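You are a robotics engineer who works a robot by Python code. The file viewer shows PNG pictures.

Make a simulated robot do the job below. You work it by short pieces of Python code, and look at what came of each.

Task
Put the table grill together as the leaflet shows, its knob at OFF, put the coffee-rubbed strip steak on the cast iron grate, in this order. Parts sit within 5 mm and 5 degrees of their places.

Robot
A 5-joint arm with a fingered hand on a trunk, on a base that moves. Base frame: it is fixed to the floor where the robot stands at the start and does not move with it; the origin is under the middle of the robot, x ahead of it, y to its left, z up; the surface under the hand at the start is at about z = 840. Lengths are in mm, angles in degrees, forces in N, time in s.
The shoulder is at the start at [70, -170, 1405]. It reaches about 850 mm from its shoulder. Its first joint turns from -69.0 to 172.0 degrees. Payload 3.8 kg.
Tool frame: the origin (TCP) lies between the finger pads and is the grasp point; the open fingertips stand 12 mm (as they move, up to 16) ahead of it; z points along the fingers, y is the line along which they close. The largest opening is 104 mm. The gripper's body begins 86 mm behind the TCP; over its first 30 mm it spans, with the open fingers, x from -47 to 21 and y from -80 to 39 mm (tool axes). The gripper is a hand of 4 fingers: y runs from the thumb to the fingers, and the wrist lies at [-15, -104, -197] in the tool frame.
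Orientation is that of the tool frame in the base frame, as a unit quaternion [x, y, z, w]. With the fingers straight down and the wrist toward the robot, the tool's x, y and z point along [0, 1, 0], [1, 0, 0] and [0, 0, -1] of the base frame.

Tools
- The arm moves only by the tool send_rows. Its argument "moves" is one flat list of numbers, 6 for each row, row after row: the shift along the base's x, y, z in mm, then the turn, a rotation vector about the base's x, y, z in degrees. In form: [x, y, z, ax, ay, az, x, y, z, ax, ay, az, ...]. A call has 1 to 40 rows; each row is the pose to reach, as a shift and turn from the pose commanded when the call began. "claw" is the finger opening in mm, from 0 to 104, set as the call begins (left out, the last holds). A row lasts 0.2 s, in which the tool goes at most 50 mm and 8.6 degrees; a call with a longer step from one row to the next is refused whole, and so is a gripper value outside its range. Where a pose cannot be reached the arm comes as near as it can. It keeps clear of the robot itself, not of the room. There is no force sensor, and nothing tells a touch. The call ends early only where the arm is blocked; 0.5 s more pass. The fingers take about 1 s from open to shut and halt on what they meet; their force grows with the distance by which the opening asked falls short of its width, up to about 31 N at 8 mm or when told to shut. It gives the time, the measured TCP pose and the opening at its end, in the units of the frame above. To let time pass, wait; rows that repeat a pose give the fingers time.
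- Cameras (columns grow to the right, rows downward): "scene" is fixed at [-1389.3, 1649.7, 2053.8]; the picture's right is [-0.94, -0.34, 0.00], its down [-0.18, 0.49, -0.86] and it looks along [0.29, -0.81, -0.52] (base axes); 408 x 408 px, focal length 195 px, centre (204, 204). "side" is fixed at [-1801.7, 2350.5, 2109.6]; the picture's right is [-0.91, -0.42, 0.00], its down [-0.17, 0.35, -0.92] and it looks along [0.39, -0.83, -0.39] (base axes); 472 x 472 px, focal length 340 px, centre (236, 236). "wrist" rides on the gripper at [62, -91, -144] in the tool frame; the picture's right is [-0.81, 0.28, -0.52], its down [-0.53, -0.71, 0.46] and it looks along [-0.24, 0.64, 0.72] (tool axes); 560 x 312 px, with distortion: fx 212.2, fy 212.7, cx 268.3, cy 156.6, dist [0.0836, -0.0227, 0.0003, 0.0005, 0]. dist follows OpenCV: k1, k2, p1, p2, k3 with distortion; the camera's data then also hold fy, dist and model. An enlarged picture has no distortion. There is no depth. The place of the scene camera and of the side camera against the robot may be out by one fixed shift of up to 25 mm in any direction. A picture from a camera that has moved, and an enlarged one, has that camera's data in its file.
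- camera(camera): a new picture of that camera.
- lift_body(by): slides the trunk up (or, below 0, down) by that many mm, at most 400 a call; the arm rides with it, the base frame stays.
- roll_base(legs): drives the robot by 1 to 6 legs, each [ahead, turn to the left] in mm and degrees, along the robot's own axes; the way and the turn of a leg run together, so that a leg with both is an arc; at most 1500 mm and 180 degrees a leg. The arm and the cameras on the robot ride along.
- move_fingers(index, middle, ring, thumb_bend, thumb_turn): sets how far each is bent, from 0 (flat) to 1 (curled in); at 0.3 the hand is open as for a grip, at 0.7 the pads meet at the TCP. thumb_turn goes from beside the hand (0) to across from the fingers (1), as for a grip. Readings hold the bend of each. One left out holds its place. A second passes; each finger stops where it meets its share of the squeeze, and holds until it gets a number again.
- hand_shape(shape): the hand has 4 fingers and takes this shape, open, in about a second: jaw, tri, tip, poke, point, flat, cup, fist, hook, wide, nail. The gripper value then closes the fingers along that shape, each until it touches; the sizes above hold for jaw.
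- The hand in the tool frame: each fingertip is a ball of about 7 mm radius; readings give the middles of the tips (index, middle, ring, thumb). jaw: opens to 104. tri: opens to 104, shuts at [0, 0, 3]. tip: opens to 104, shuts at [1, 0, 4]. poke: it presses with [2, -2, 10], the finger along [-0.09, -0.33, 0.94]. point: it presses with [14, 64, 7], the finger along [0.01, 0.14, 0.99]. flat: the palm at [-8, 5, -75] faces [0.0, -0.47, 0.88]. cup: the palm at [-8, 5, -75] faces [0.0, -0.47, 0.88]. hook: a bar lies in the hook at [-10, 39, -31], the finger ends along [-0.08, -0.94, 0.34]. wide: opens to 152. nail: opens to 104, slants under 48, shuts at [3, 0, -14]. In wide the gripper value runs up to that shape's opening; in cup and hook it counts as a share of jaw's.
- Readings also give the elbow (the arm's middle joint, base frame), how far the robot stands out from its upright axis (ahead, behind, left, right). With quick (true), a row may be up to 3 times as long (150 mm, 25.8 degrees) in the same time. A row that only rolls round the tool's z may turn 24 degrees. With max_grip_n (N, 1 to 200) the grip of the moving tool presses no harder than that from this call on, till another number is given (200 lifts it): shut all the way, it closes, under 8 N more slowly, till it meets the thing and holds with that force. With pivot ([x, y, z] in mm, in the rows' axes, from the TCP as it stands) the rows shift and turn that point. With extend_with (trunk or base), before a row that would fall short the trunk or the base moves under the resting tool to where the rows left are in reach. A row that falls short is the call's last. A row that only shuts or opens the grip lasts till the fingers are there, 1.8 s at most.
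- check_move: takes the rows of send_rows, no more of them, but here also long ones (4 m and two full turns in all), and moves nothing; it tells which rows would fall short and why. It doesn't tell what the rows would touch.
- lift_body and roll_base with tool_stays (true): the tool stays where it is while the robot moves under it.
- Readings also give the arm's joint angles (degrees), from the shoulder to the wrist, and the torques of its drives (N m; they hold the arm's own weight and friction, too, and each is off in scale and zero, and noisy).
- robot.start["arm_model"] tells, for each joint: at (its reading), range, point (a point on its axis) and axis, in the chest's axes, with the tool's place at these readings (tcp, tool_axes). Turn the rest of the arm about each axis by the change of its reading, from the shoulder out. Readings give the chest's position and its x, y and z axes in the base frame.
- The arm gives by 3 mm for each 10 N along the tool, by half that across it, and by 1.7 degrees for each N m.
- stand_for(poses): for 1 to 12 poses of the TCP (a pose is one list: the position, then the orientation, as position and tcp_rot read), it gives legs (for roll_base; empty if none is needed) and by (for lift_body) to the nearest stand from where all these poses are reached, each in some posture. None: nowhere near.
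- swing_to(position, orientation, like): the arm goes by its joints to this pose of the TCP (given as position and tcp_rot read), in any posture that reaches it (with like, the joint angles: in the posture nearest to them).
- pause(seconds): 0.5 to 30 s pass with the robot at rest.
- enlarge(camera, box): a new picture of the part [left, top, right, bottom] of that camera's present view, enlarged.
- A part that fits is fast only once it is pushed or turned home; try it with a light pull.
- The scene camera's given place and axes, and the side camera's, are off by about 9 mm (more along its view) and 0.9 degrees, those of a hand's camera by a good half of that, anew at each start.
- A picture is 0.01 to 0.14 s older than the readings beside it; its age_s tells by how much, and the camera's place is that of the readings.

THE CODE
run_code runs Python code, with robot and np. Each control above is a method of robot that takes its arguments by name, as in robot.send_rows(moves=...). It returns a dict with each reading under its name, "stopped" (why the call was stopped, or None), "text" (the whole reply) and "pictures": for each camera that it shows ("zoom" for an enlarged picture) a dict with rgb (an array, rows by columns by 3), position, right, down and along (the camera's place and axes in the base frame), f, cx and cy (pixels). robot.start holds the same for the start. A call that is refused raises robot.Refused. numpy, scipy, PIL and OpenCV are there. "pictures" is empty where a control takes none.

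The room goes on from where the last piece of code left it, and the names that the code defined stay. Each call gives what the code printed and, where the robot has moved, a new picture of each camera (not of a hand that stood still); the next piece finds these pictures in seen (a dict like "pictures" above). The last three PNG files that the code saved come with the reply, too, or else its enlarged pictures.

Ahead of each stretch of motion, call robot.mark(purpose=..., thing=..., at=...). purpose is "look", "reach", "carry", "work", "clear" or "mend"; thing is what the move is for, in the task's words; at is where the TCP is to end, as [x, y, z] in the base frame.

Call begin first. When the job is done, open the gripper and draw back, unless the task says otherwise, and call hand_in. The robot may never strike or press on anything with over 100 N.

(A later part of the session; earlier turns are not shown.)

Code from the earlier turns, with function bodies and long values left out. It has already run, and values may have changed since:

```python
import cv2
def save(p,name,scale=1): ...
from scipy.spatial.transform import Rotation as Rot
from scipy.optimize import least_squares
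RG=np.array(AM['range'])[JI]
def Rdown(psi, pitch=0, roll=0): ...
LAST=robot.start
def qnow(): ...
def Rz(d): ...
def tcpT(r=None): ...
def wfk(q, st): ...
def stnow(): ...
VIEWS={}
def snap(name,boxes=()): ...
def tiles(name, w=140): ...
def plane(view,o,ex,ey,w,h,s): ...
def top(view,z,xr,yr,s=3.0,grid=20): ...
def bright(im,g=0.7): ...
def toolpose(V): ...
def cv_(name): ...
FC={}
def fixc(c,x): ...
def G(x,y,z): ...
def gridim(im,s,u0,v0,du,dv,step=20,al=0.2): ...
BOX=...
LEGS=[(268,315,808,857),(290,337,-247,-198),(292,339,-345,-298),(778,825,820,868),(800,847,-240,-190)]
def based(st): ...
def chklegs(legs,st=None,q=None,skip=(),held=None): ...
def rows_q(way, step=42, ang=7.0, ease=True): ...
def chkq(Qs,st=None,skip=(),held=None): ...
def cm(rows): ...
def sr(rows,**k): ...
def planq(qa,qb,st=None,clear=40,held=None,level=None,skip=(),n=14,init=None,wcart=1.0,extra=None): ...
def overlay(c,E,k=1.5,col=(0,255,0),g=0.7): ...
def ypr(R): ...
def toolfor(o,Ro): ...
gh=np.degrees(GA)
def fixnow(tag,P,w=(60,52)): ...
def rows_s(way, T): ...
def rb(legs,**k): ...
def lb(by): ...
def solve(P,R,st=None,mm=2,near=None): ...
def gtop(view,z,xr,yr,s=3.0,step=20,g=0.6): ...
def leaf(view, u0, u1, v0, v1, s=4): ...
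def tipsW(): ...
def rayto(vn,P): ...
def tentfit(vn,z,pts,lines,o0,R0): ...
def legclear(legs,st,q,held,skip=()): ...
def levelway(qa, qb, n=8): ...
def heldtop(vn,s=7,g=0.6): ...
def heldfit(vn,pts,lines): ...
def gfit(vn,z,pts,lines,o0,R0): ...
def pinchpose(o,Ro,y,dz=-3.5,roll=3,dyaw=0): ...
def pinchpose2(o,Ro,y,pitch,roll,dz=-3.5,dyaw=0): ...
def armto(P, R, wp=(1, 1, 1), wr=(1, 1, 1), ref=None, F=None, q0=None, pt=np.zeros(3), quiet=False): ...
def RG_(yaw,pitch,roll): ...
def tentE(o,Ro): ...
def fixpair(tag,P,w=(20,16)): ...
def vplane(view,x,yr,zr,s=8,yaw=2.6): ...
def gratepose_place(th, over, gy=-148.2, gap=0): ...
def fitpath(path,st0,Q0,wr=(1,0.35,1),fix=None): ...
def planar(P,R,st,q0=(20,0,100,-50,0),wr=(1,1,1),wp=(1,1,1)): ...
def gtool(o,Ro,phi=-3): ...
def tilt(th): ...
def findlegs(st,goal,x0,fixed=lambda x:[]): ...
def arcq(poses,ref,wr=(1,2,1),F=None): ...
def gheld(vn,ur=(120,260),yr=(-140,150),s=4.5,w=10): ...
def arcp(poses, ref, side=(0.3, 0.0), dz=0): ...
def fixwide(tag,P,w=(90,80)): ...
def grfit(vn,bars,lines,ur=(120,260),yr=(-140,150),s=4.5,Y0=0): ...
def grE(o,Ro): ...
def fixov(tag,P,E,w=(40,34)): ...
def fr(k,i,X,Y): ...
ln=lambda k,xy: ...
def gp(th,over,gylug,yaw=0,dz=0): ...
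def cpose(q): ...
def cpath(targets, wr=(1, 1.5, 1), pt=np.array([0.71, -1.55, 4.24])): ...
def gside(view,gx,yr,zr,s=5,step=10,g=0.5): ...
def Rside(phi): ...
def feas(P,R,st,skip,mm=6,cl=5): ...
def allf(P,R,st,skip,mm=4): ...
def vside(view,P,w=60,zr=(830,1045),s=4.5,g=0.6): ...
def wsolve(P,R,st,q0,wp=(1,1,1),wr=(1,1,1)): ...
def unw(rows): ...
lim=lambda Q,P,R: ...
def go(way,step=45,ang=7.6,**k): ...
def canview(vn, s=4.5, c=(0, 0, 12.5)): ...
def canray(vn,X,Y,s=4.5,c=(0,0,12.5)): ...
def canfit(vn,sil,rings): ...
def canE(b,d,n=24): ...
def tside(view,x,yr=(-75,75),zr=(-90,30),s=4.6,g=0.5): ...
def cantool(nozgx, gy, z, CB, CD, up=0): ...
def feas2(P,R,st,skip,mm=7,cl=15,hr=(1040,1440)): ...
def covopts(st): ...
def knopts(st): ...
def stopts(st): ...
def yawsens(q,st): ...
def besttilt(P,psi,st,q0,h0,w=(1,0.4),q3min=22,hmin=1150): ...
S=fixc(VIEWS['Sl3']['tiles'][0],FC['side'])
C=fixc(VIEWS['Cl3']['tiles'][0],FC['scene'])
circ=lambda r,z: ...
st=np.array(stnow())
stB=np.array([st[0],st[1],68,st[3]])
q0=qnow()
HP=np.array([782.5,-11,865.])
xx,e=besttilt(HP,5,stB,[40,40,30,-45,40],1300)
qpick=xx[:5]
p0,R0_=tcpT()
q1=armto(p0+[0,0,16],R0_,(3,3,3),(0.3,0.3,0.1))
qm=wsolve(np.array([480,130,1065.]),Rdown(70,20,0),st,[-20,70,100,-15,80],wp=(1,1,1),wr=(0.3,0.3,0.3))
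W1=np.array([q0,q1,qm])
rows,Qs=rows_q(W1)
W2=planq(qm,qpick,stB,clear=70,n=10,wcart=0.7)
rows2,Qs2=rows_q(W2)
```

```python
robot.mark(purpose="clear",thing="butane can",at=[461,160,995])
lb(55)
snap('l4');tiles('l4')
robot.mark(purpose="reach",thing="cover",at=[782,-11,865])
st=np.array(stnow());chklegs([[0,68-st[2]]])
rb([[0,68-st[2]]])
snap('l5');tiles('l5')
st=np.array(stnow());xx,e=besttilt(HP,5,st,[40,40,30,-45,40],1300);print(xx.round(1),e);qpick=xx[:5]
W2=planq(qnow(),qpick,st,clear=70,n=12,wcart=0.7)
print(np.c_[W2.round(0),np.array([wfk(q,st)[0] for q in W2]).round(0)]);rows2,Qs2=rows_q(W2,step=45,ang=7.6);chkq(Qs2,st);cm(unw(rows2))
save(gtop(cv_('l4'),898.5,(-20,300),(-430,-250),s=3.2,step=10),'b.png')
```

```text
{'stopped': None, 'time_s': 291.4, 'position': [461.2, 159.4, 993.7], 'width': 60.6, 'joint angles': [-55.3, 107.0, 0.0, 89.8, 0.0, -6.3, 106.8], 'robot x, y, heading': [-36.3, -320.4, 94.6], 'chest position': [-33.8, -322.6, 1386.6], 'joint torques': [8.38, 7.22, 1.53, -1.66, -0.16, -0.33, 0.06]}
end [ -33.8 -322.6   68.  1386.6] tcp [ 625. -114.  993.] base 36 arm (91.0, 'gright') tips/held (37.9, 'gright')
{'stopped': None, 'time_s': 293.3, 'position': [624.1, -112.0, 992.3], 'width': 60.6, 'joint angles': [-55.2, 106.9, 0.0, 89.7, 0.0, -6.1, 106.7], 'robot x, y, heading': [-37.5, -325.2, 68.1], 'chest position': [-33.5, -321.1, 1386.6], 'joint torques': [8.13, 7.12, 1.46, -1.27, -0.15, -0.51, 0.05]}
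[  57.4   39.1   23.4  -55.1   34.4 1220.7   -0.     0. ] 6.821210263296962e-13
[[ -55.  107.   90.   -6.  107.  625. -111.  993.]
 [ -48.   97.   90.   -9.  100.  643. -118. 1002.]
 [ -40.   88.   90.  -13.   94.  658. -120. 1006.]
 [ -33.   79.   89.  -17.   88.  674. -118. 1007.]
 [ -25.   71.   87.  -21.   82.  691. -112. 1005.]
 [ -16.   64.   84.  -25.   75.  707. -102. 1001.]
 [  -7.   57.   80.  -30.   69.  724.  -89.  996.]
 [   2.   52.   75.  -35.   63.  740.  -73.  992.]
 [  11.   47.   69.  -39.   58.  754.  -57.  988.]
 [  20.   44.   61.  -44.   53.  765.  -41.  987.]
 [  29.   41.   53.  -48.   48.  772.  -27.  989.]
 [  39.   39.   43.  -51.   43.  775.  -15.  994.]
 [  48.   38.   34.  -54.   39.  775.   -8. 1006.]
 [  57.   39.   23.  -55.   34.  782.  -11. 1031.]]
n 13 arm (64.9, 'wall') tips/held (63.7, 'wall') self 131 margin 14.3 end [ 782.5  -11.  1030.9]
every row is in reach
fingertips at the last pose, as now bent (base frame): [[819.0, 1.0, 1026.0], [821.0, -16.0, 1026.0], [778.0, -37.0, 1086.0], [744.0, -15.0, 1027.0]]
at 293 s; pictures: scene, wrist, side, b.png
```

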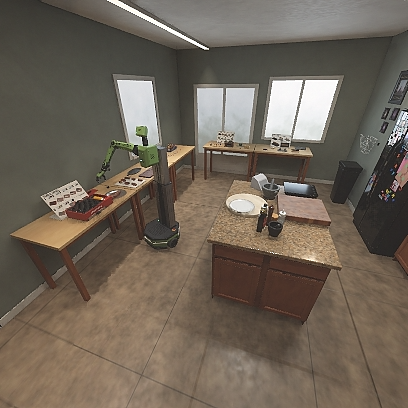

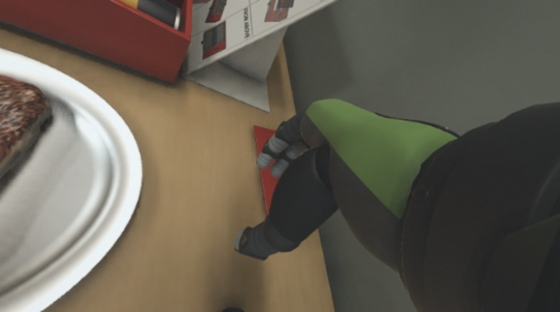

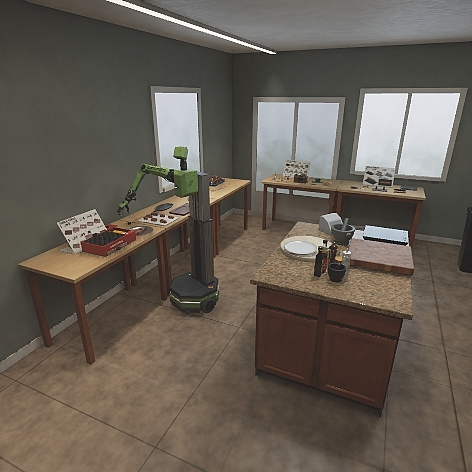

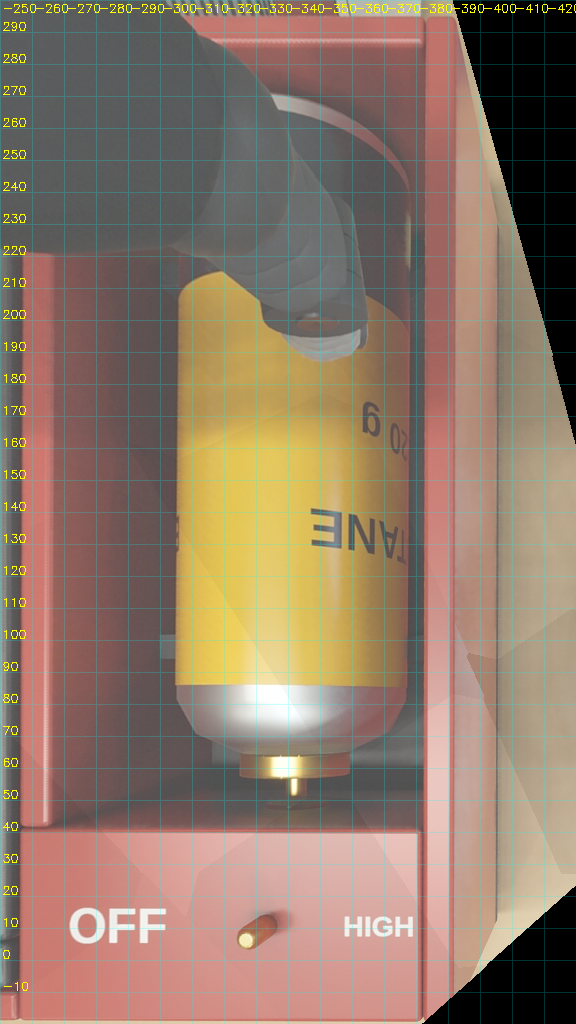

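```python
robot.mark(purpose="reach",thing="cover",at=[782,-11,865])
Qs=go(W2,claw=40)
snap('l6');tiles('l6');v=cv_('l6');print(v['position'],toolpose(VIEWS['l6'])[0])
save(bright(top(v,851,(700,860),(-130,110),s=5,grid=10),0.6),'a.png')
```

```text
{'stopped': None, 'time_s': 297.0, 'position': [781.4, -11.3, 1030.7], 'width': 39.9, 'joint angles': [57.6, 39.1, 0.0, 22.8, 0.0, -54.7, 34.3], 'robot x, y, heading': [-37.5, -325.2, 68.1], 'chest position': [-33.9, -320.1, 1387.3], 'joint torques': [16.21, 5.71, 1.52, 5.05, -0.14, 0.43, -0.06]}
[ 683.97   38.62 1183.15] [ 782.09  -11.36 1030.52]
at 297 s; pictures: scene, wrist, side, a.png
```

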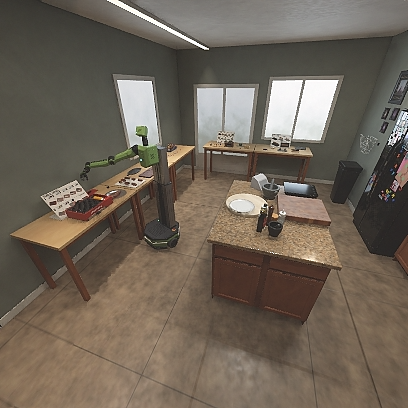

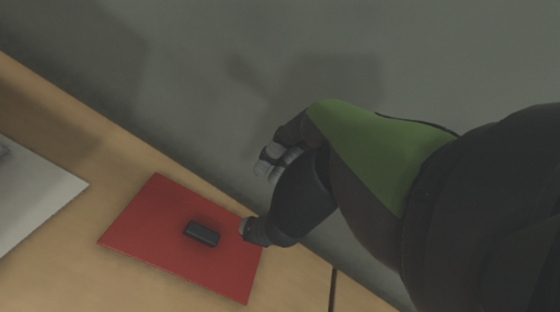

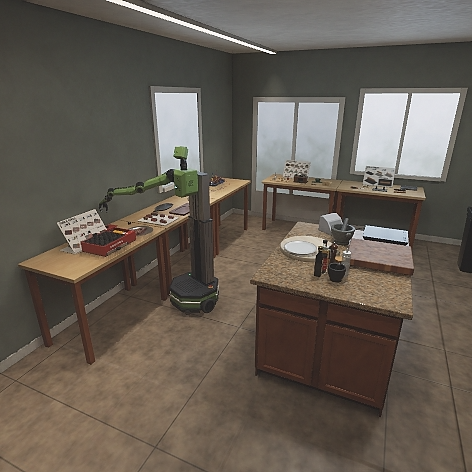

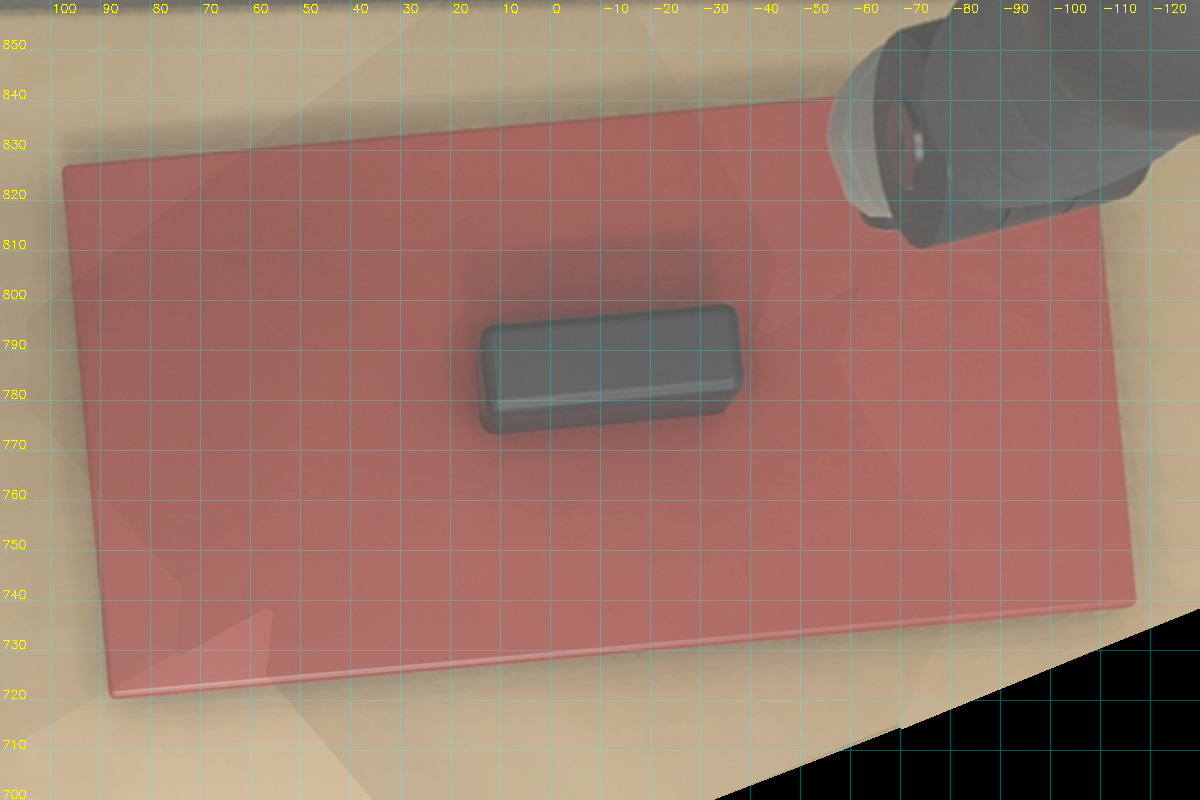

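```python
CC=np.array([783.0,-9.85,851]);cy_=5.1
def ctop(view,z,ar=(-70,70),br=(-120,120),s=6,g=0.45,C0=CC,yaw=cy_):
    A=Rz(yaw);return gridim(bright(plane(view,np.array([C0[0],C0[1],z])+A@[ar[1],br[1],0],-A[:,1],-A[:,0],br[1]-br[0],ar[1]-ar[0],s),g),s,br[1],ar[1],-1,-1,10)
ims=[]
for n in ('b0','t1','u1'):
    ims+= [ctop(cv_(n),851,ar=(-75,-40)),ctop(cv_(n),841.5,ar=(-62,-30))]
save(np.vstack(ims),'a.png')
v=cv_('l6');save(np.vstack([bright(leaf(cv_('v6'),255,420,200,303,s=8),0.8),bright(leaf(cv_('k1'),255,420,200,303,s=8),0.8)]),'b.png')
fixnow('l6',[[783,-60,850]],(14,12));S=fixc(VIEWS['Sl6']['tiles'][0],FC['side']);C=fixc(VIEWS['Cl6']['tiles'][0],FC['scene'])
save(np.hstack([cv2.resize(bright(t['rgb'],0.6),(700,700),interpolation=cv2.INTER_CUBIC) for t in (S,C)]),'c.png')
```

```text
at 297 s; pictures: a.png, b.png, c.png
```

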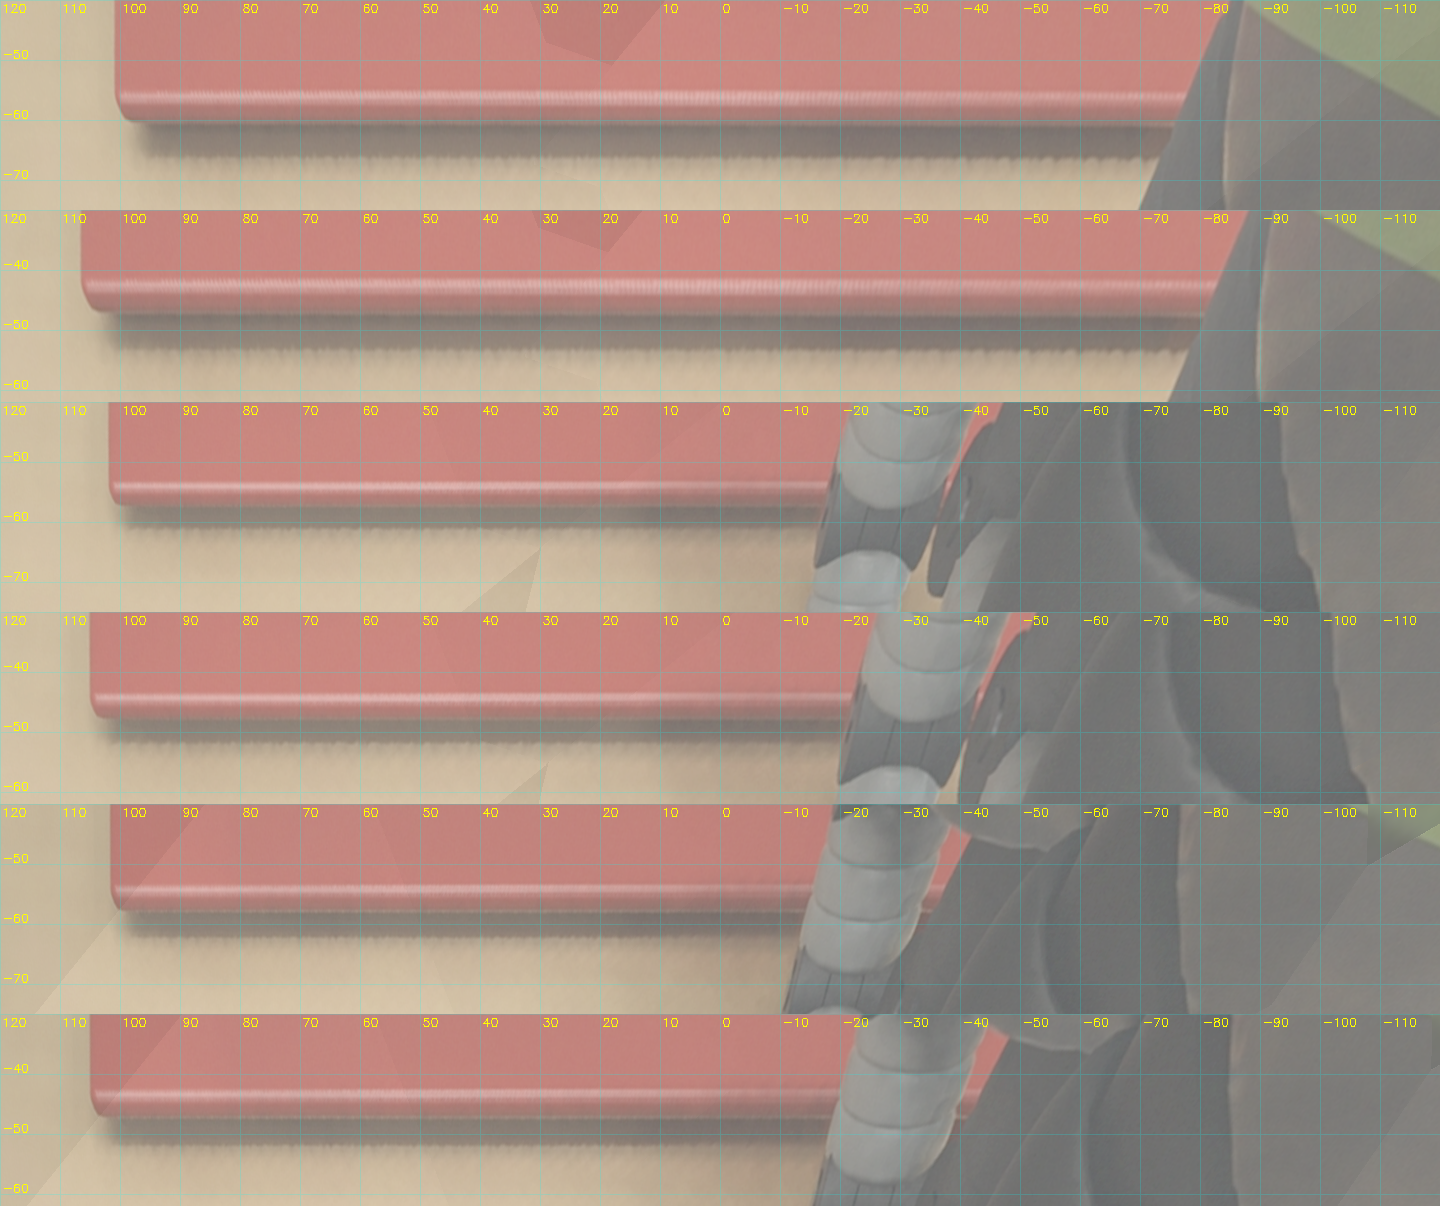

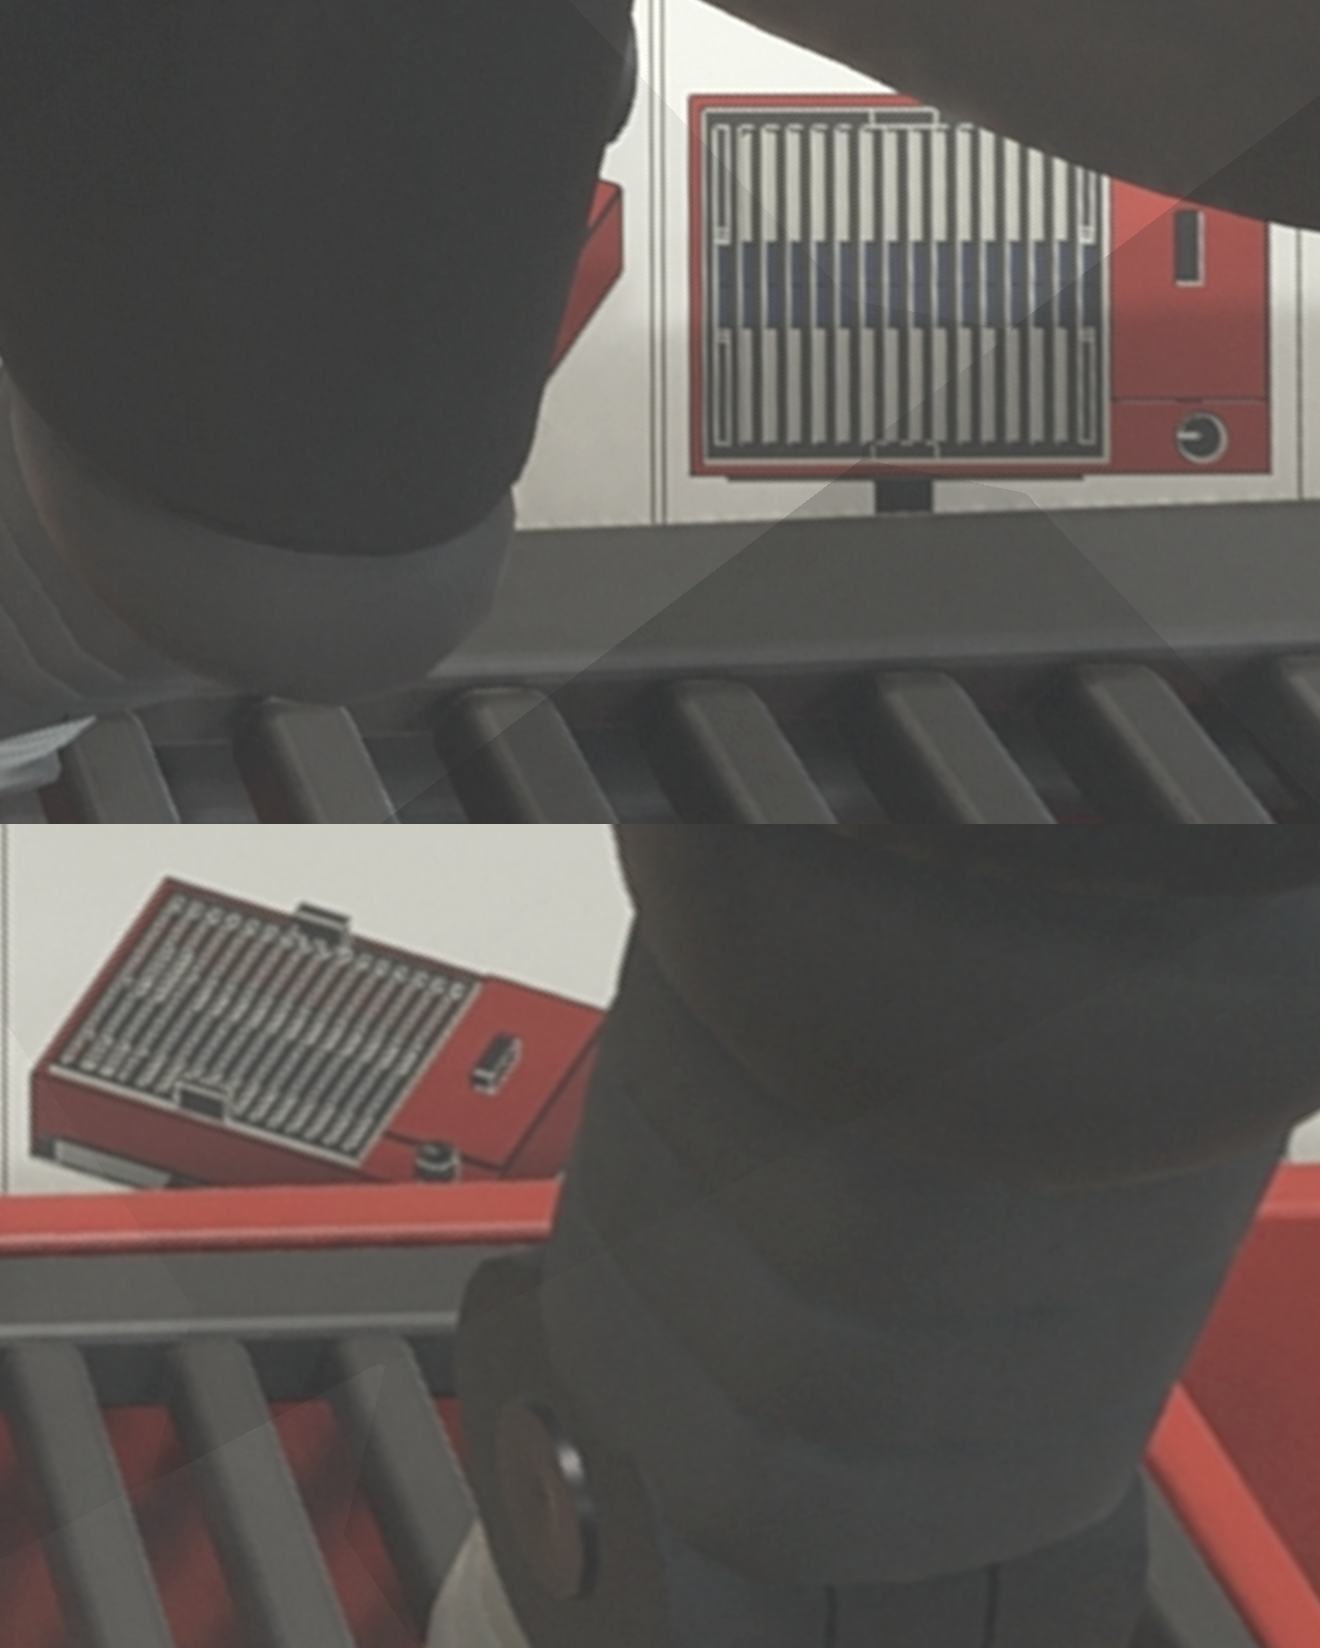

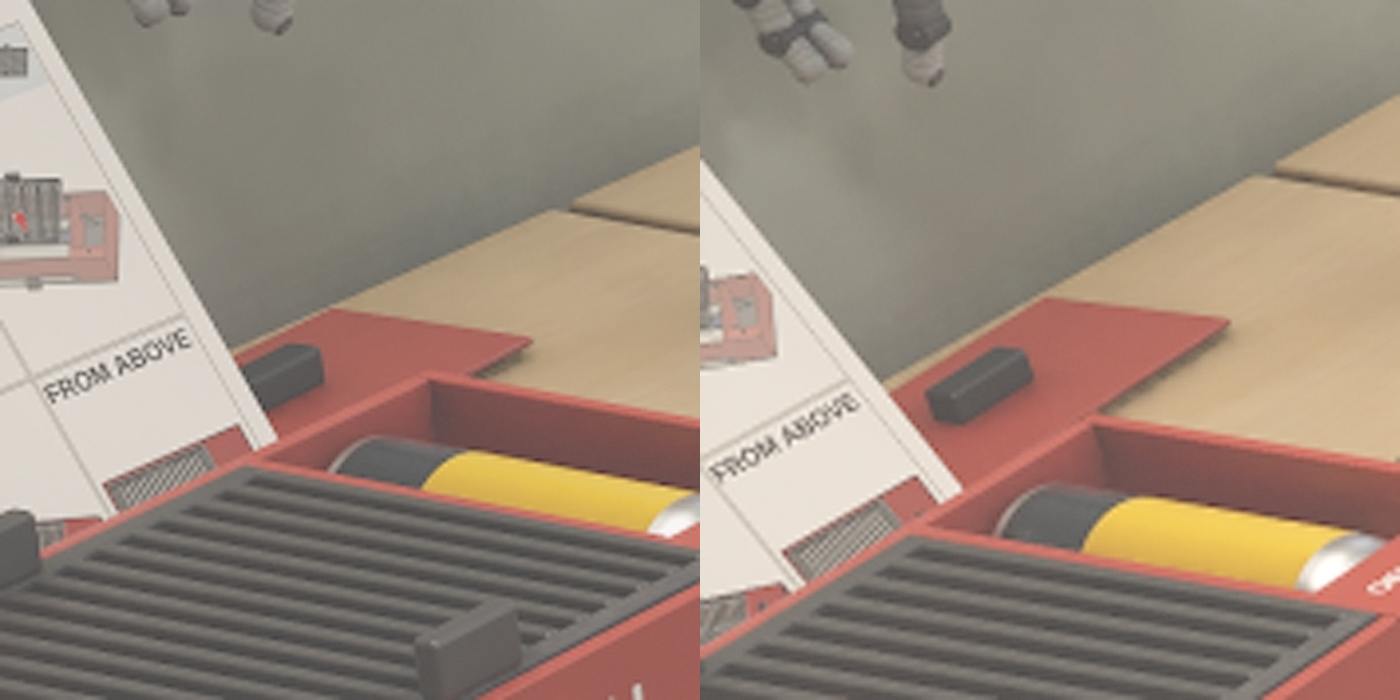

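```python
robot.mark(purpose="reach",thing="cover",at=[783,-10,864])
lb(-165.5);print(LAST['fingertips'])
snap('l7');tiles('l7');v=cv_('l7');p,R=toolpose(VIEWS['l7']);print(v['position'],p,ypr(R@Rdown(5.1,0,0).T))
save(ctop(v,851,s=5.5,g=0.6),'a.png')
```

```text
{'stopped': None, 'time_s': 299.5, 'position': [782.8, -10.4, 864.9], 'width': 39.9, 'joint angles': [57.7, 39.2, 0.0, 22.9, 0.0, -54.8, 34.2], 'robot x, y, heading': [-37.5, -325.2, 68.1], 'chest position': [-34.5, -320.3, 1219.8], 'joint torques': [15.43, 4.9, 1.44, 5.08, -0.17, 0.45, 0.03]}
[[8.8, 26.7, 4.2], [-8.6, 27.3, 3.7], [-25.0, -6.2, -55.1], [0.0, -28.0, 3.0]]
[ 685.01   38.78 1017.39] [783.24 -11.32 864.88] [ 0.01  0.04 -0.06]
at 299 s; pictures: scene, wrist, side, a.png
```

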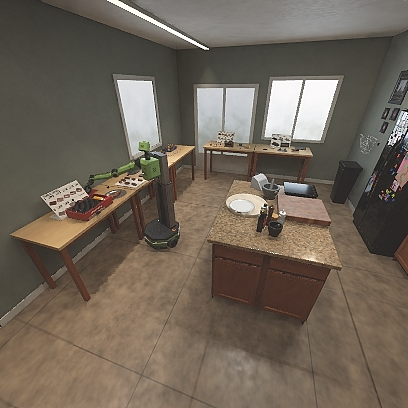

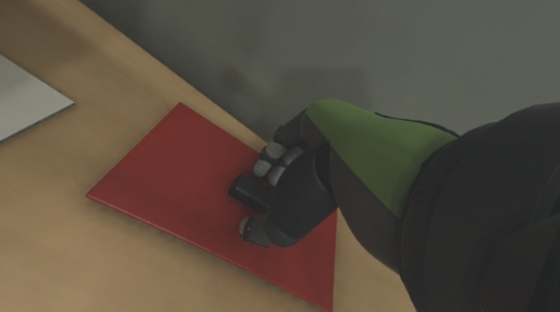

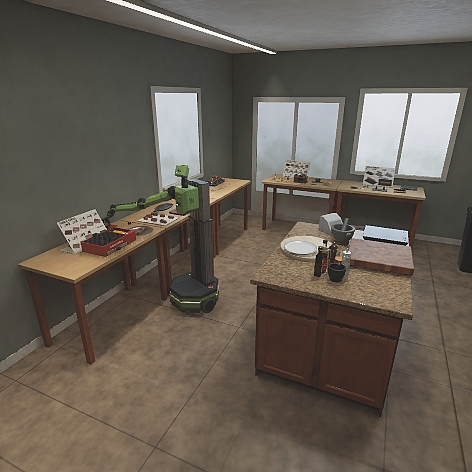

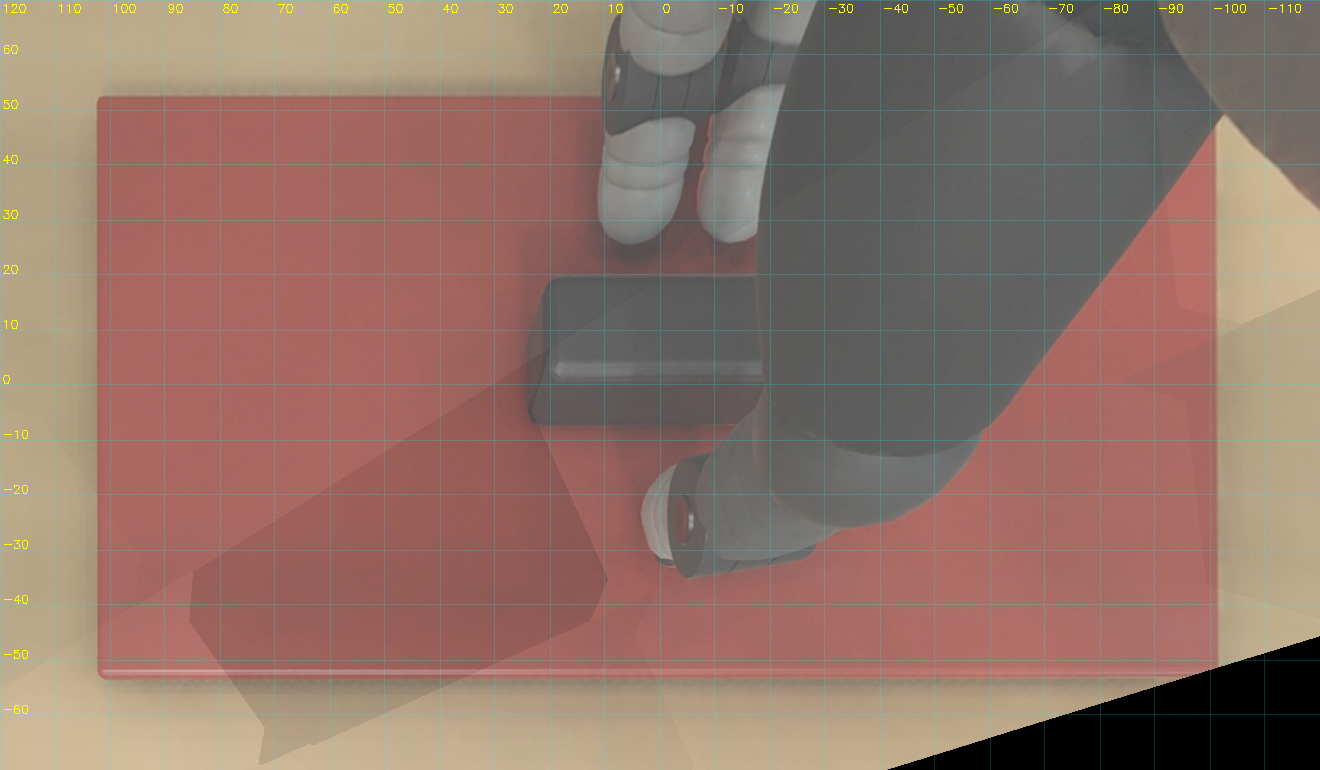

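```python
ref=toolpose(VIEWS['l7']);A_=Rz(5.1);P=CC+A_@[1.6,-0.4,0];P[2]=860.7
q=armto(P,Rdown(5.1,0,0),(2,2,2),(1,1,1),ref=ref,F=A_)
rows,Qs=rows_s([qnow(),q],0.6);print(rows.round(1))
robot.mark(purpose="reach",thing="cover",at=P.round(0).tolist())
sr(rows,claw=30)
sr([0]*6,claw=0,max_grip_n=20);print(LAST['fingertips'])
snap('l8');tiles('l8');v=cv_('l8');p,R=toolpose(VIEWS['l8']);print(v['position'],p,ypr(R@Rdown(5.1,0,0).T))
save(ctop(v,848,s=5.5,g=0.6),'a.png')
save(fixpair('l8',[783,-10,865],w=(12,10)),'c.png')
```

```text
q [ 58.5  39.1  20.6 -52.5  34. ] err [-0.  -0.   0.   0.5 -0.2  0.3]
[[ 0.4  0.3 -1.1  0.2 -0.1  0.1]
 [ 1.   0.9 -3.1  0.4 -0.2  0.2]
 [ 1.4  1.2 -4.2  0.6 -0.2  0.3]]
{'stopped': None, 'time_s': 300.5, 'position': [783.9, -10.8, 861.4], 'width': 28.0, 'joint angles': [58.3, 39.0, 0.0, 20.4, 0.0, -52.3, 34.3], 'robot x, y, heading': [-37.5, -325.2, 68.1], 'chest position': [-34.4, -320.4, 1220.1], 'joint torques': [15.55, 5.07, 1.41, 5.1, -0.15, 0.42, -0.02]}
{'stopped': None, 'time_s': 301.4, 'position': [783.9, -9.2, 860.7], 'width': 14.2, 'joint angles': [58.5, 39.1, 0.0, 20.3, 0.0, -52.3, 34.2], 'robot x, y, heading': [-37.5, -325.2, 68.1], 'chest position': [-34.9, -320.4, 1220.0], 'joint torques': [14.35, 4.19, 1.62, 4.48, -0.14, 0.19, -0.02]}
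[[9.4, 15.8, 3.4], [-9.2, 14.8, 3.9], [-25.6, -6.9, -55.2], [0.0, -14.8, 2.6]]
[ 685.24   37.34 1013.32] [784.57 -10.12 860.68] [ 0.19 -0.31  0.82]
at 301 s; pictures: scene, wrist, side, a.png, c.png
```

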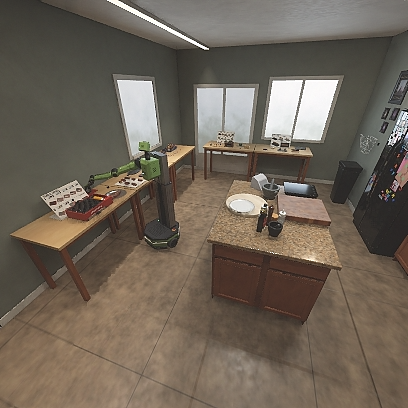

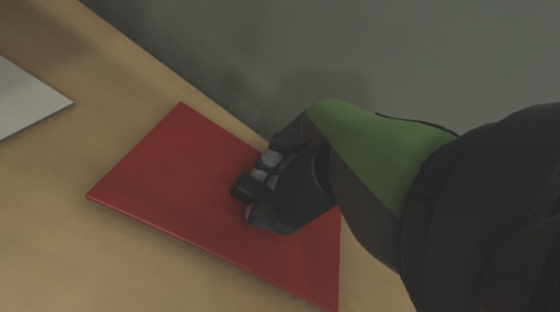

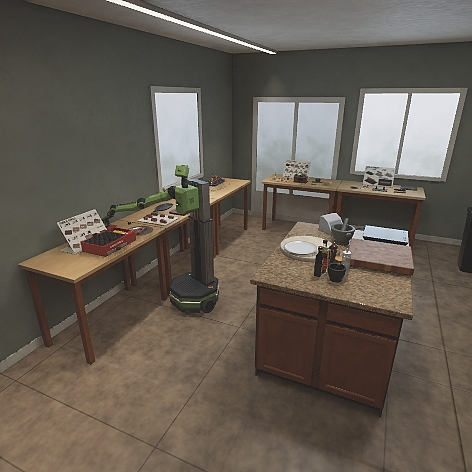

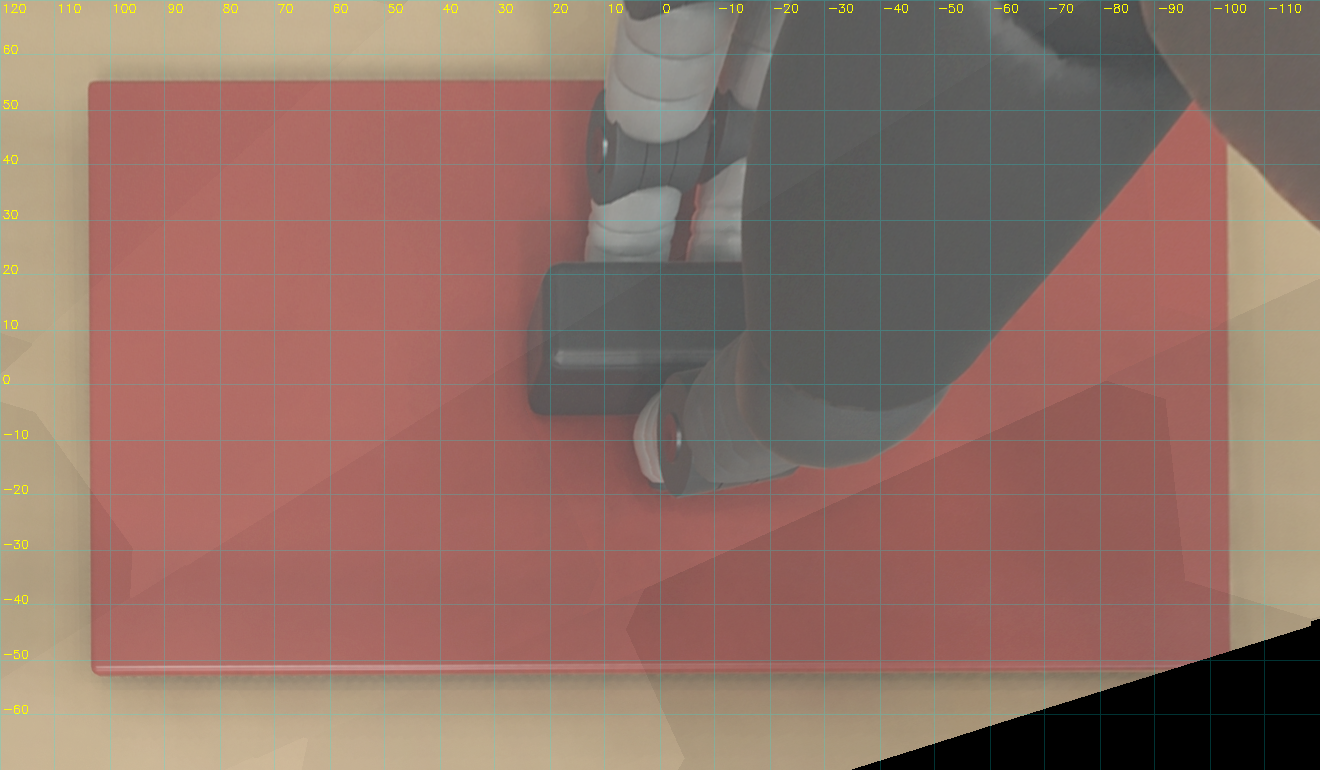

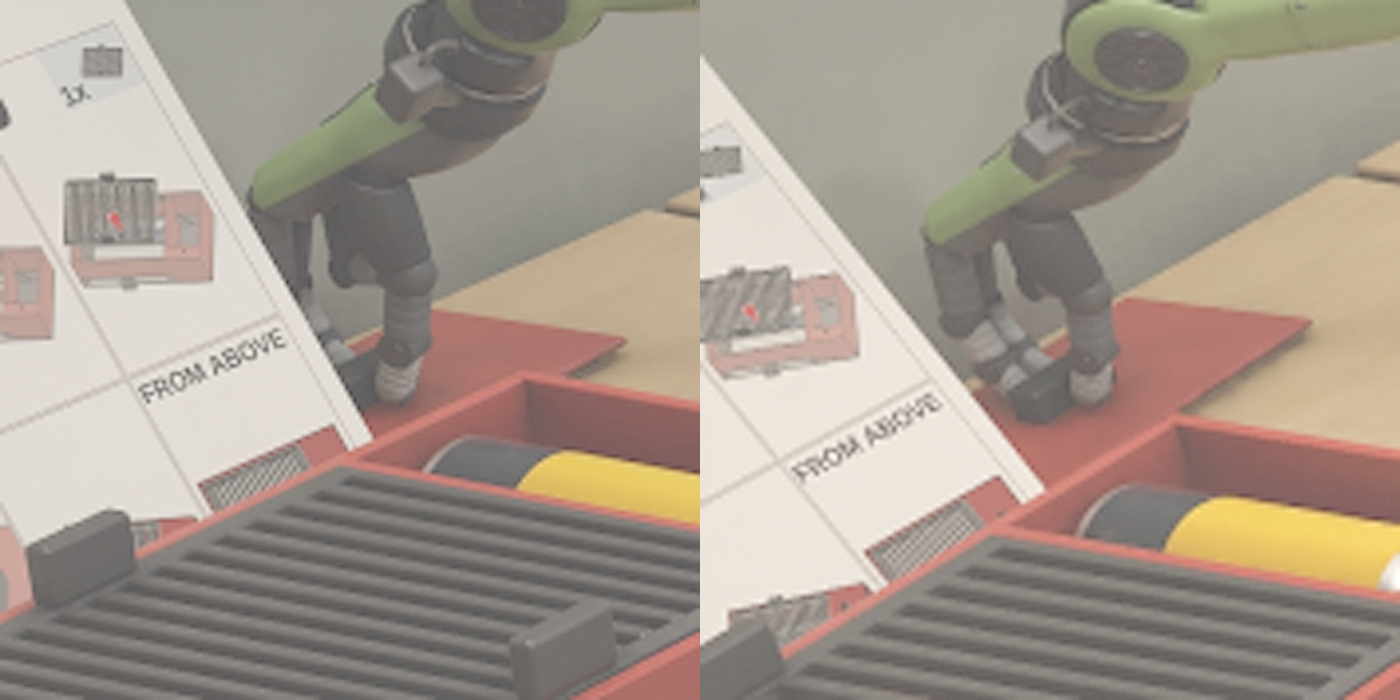

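```python
p,R=toolpose(VIEWS['l8']);oc=CC+A_@[1.75,0.15,0];oc[2]=848;HO=R.T@(oc-p);HR=R.T@A_;print(HO)
COVP=np.array([HO+HR@[a,b,z] for a in (-53.5,0,53.5) for b in (-103.5,-50,0,50,103.5) for z in (0,-6.5)])
st=np.array(stnow())
for th in (80,84,88,92):
    s_=(st[0],st[1],th,1300);c=feas2(G(154.5,-343.3,956),Rdown(gh+90,0,0),s_,(),hr=(1100,1420));o=[]
    for ps in range(0,90,5):
        a=feas2([672,-219,856],Rdown(ps+44,0,0),s_,('knob',),hr=(1040,1400));b=feas2(G(24,-350,955),Rdown(ps,0,0),s_,(),hr=(1100,1440))
        if a and b: o.append((ps,int(a[1]),int(a[0][2]),int(b[1]),yawsens(b[0],(st[0],st[1],th,b[1]))))
    print(th,c[0].round(0),int(c[1]),o,stopts(s_))
```

```text
[ 0.39  0.13 12.69]
80 [-47. 132.  91.   9. 122.] 1217 [(55, 1264, 44, 1360, -0.4)] [(0, 1300, [])]
84 [-50. 124.  91.   5. 118.] 1260 [(45, 1302, 43, 1270, -0.4), (50, 1288, 41, 1356, -0.6), (55, 1274, 39, 1433, -0.6)] [(0, 1342, [55])]
88 [-52. 117.  90.   3. 114.] 1294 [(40, 1324, 38, 1307, -0.8), (45, 1310, 37, 1365, -0.9), (50, 1296, 35, 1419, -0.9)] [(0, 1377, [55])]
92 [-53. 110.  88.   2. 109.] 1325 [(35, 1344, 33, 1343, -1.2), (40, 1330, 31, 1382, -1.3), (45, 1314, 30, 1420, -1.3)] [(10, 1298, [55, 85])]
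at 301 s; pictures: none, as the robot has not moved
```

```python
robot.mark(purpose="carry",thing="cover",at=G(154.5,-343.3,956).round(0).tolist())
lb(140);print(LAST['fingertips'])
snap('l9');tiles('l9')
def cheld(vn,s=5.5,g=0.6,ar=(-70,70),br=(-120,120)):
    p,R=toolpose(VIEWS[vn]);o=p+R@HO;A=R@HR
    return gridim(bright(plane(cv_(vn),o+A@[ar[1],br[1],0],-A[:,1],-A[:,0],br[1]-br[0],ar[1]-ar[0],s),g),s,br[1],ar[1],-1,-1,10)
save(cheld('l9'),'a.png')
save(fixpair('l9',[783,-10,990],w=(22,18)),'c.png')
BOX.pop('cover',None);BOX.pop('chandle',None)
st=np.array(stnow());stP=np.array([st[0],st[1],88,st[3]])
Pp,Rp=toolfor(G(154.5,-343.3,943),Rz(gh+90));qp,hp=solve(Pp,Rp,stP,near=np.array([-52,117,90,3,114]));print(qp,hp)
lev=lambda Q,P,R:np.r_[(R[:,:2,2]*120).ravel(),np.maximum(0,-104-Q[:,3])*10]
W2=planq(qnow(),qp,st,clear=60,n=12,wcart=0.7,held=COVP,extra=lev)
print(np.c_[W2.round(0),np.array([np.r_[wfk(q,st)[0],np.degrees(np.arccos(-wfk(q,st)[1][2,2]))] for q in W2]).round(0)]);rows2,Qs2=rows_q(W2,step=40,ang=6.5);chkq(Qs2,st,held=COVP);cm(unw(rows2))
chklegs([[0,88-st[2]]],st,qp,held=COVP)
```

```text
{'stopped': None, 'time_s': 303.6, 'position': [784.9, -11.1, 998.8], 'width': 11.9, 'joint angles': [58.3, 39.1, 0.0, 21.3, 0.0, -53.2, 34.2], 'robot x, y, heading': [-37.5, -325.2, 68.1], 'chest position': [-33.2, -321.6, 1358.5], 'joint torques': [17.13, 5.94, 1.35, 6.14, -0.13, 0.42, -0.03]}
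[[9.2, 13.4, 3.7], [-9.5, 13.7, 3.8], [-24.7, -4.0, -66.1], [0.2, -14.2, 3.2]]
[-51.09 116.48  89.37   4.32 113.5 ] 1291.0828324420402
[[  58.   39.   21.  -53.   34.  785.  -10. 1001.    1.]
 [  46.   38.   39.  -63.   43.  756.  -12.  980.    1.]
 [  35.   37.   56.  -72.   51.  717.  -21.  962.    2.]
 [  23.   37.   73.  -79.   59.  671.  -34.  950.    3.]
 [  11.   39.   89.  -82.   66.  627.  -57.  946.    6.]
 [  -2.   44.  104.  -82.   73.  589.  -84.  954.   10.]
 [ -16.   52.  116.  -76.   82.  558. -103.  968.   14.]
 [ -29.   64.  123.  -67.   90.  527. -113.  977.   15.]
 [ -39.   77.  124.  -55.   97.  507. -112.  977.   13.]
 [ -45.   90.  121.  -43.  103.  502. -101.  974.    9.]
 [ -49.  100.  114.  -31.  107.  515.  -88.  972.    5.]
 [ -51.  107.  106.  -19.  110.  539.  -71.  979.    3.]
 [ -51.  112.   98.   -7.  112.  567.  -53.  997.    1.]
 [ -51.  116.   89.    4.  113.  595.  -35. 1023.    1.]]
n 20 arm (72.6, 'wall') tips/held (60.2, 'grear') self 126 margin 14.7 end [ 595.4  -35.5 1023.3]
every row is in reach
fingertips at the last pose, as now bent (base frame): [[590.0, -20.0, 1019.0], [607.0, -25.0, 1018.0], [618.0, -47.0, 1088.0], [590.0, -49.0, 1019.0]]
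end [ -33.2 -321.6   88.  1358.5] tcp [ 461.  161. 1023.] base 35 arm (117.6, 'leaflet') tips/held (35.1, 'leaflet')
at 304 s; pictures: scene, wrist, side, a.png, c.png
```

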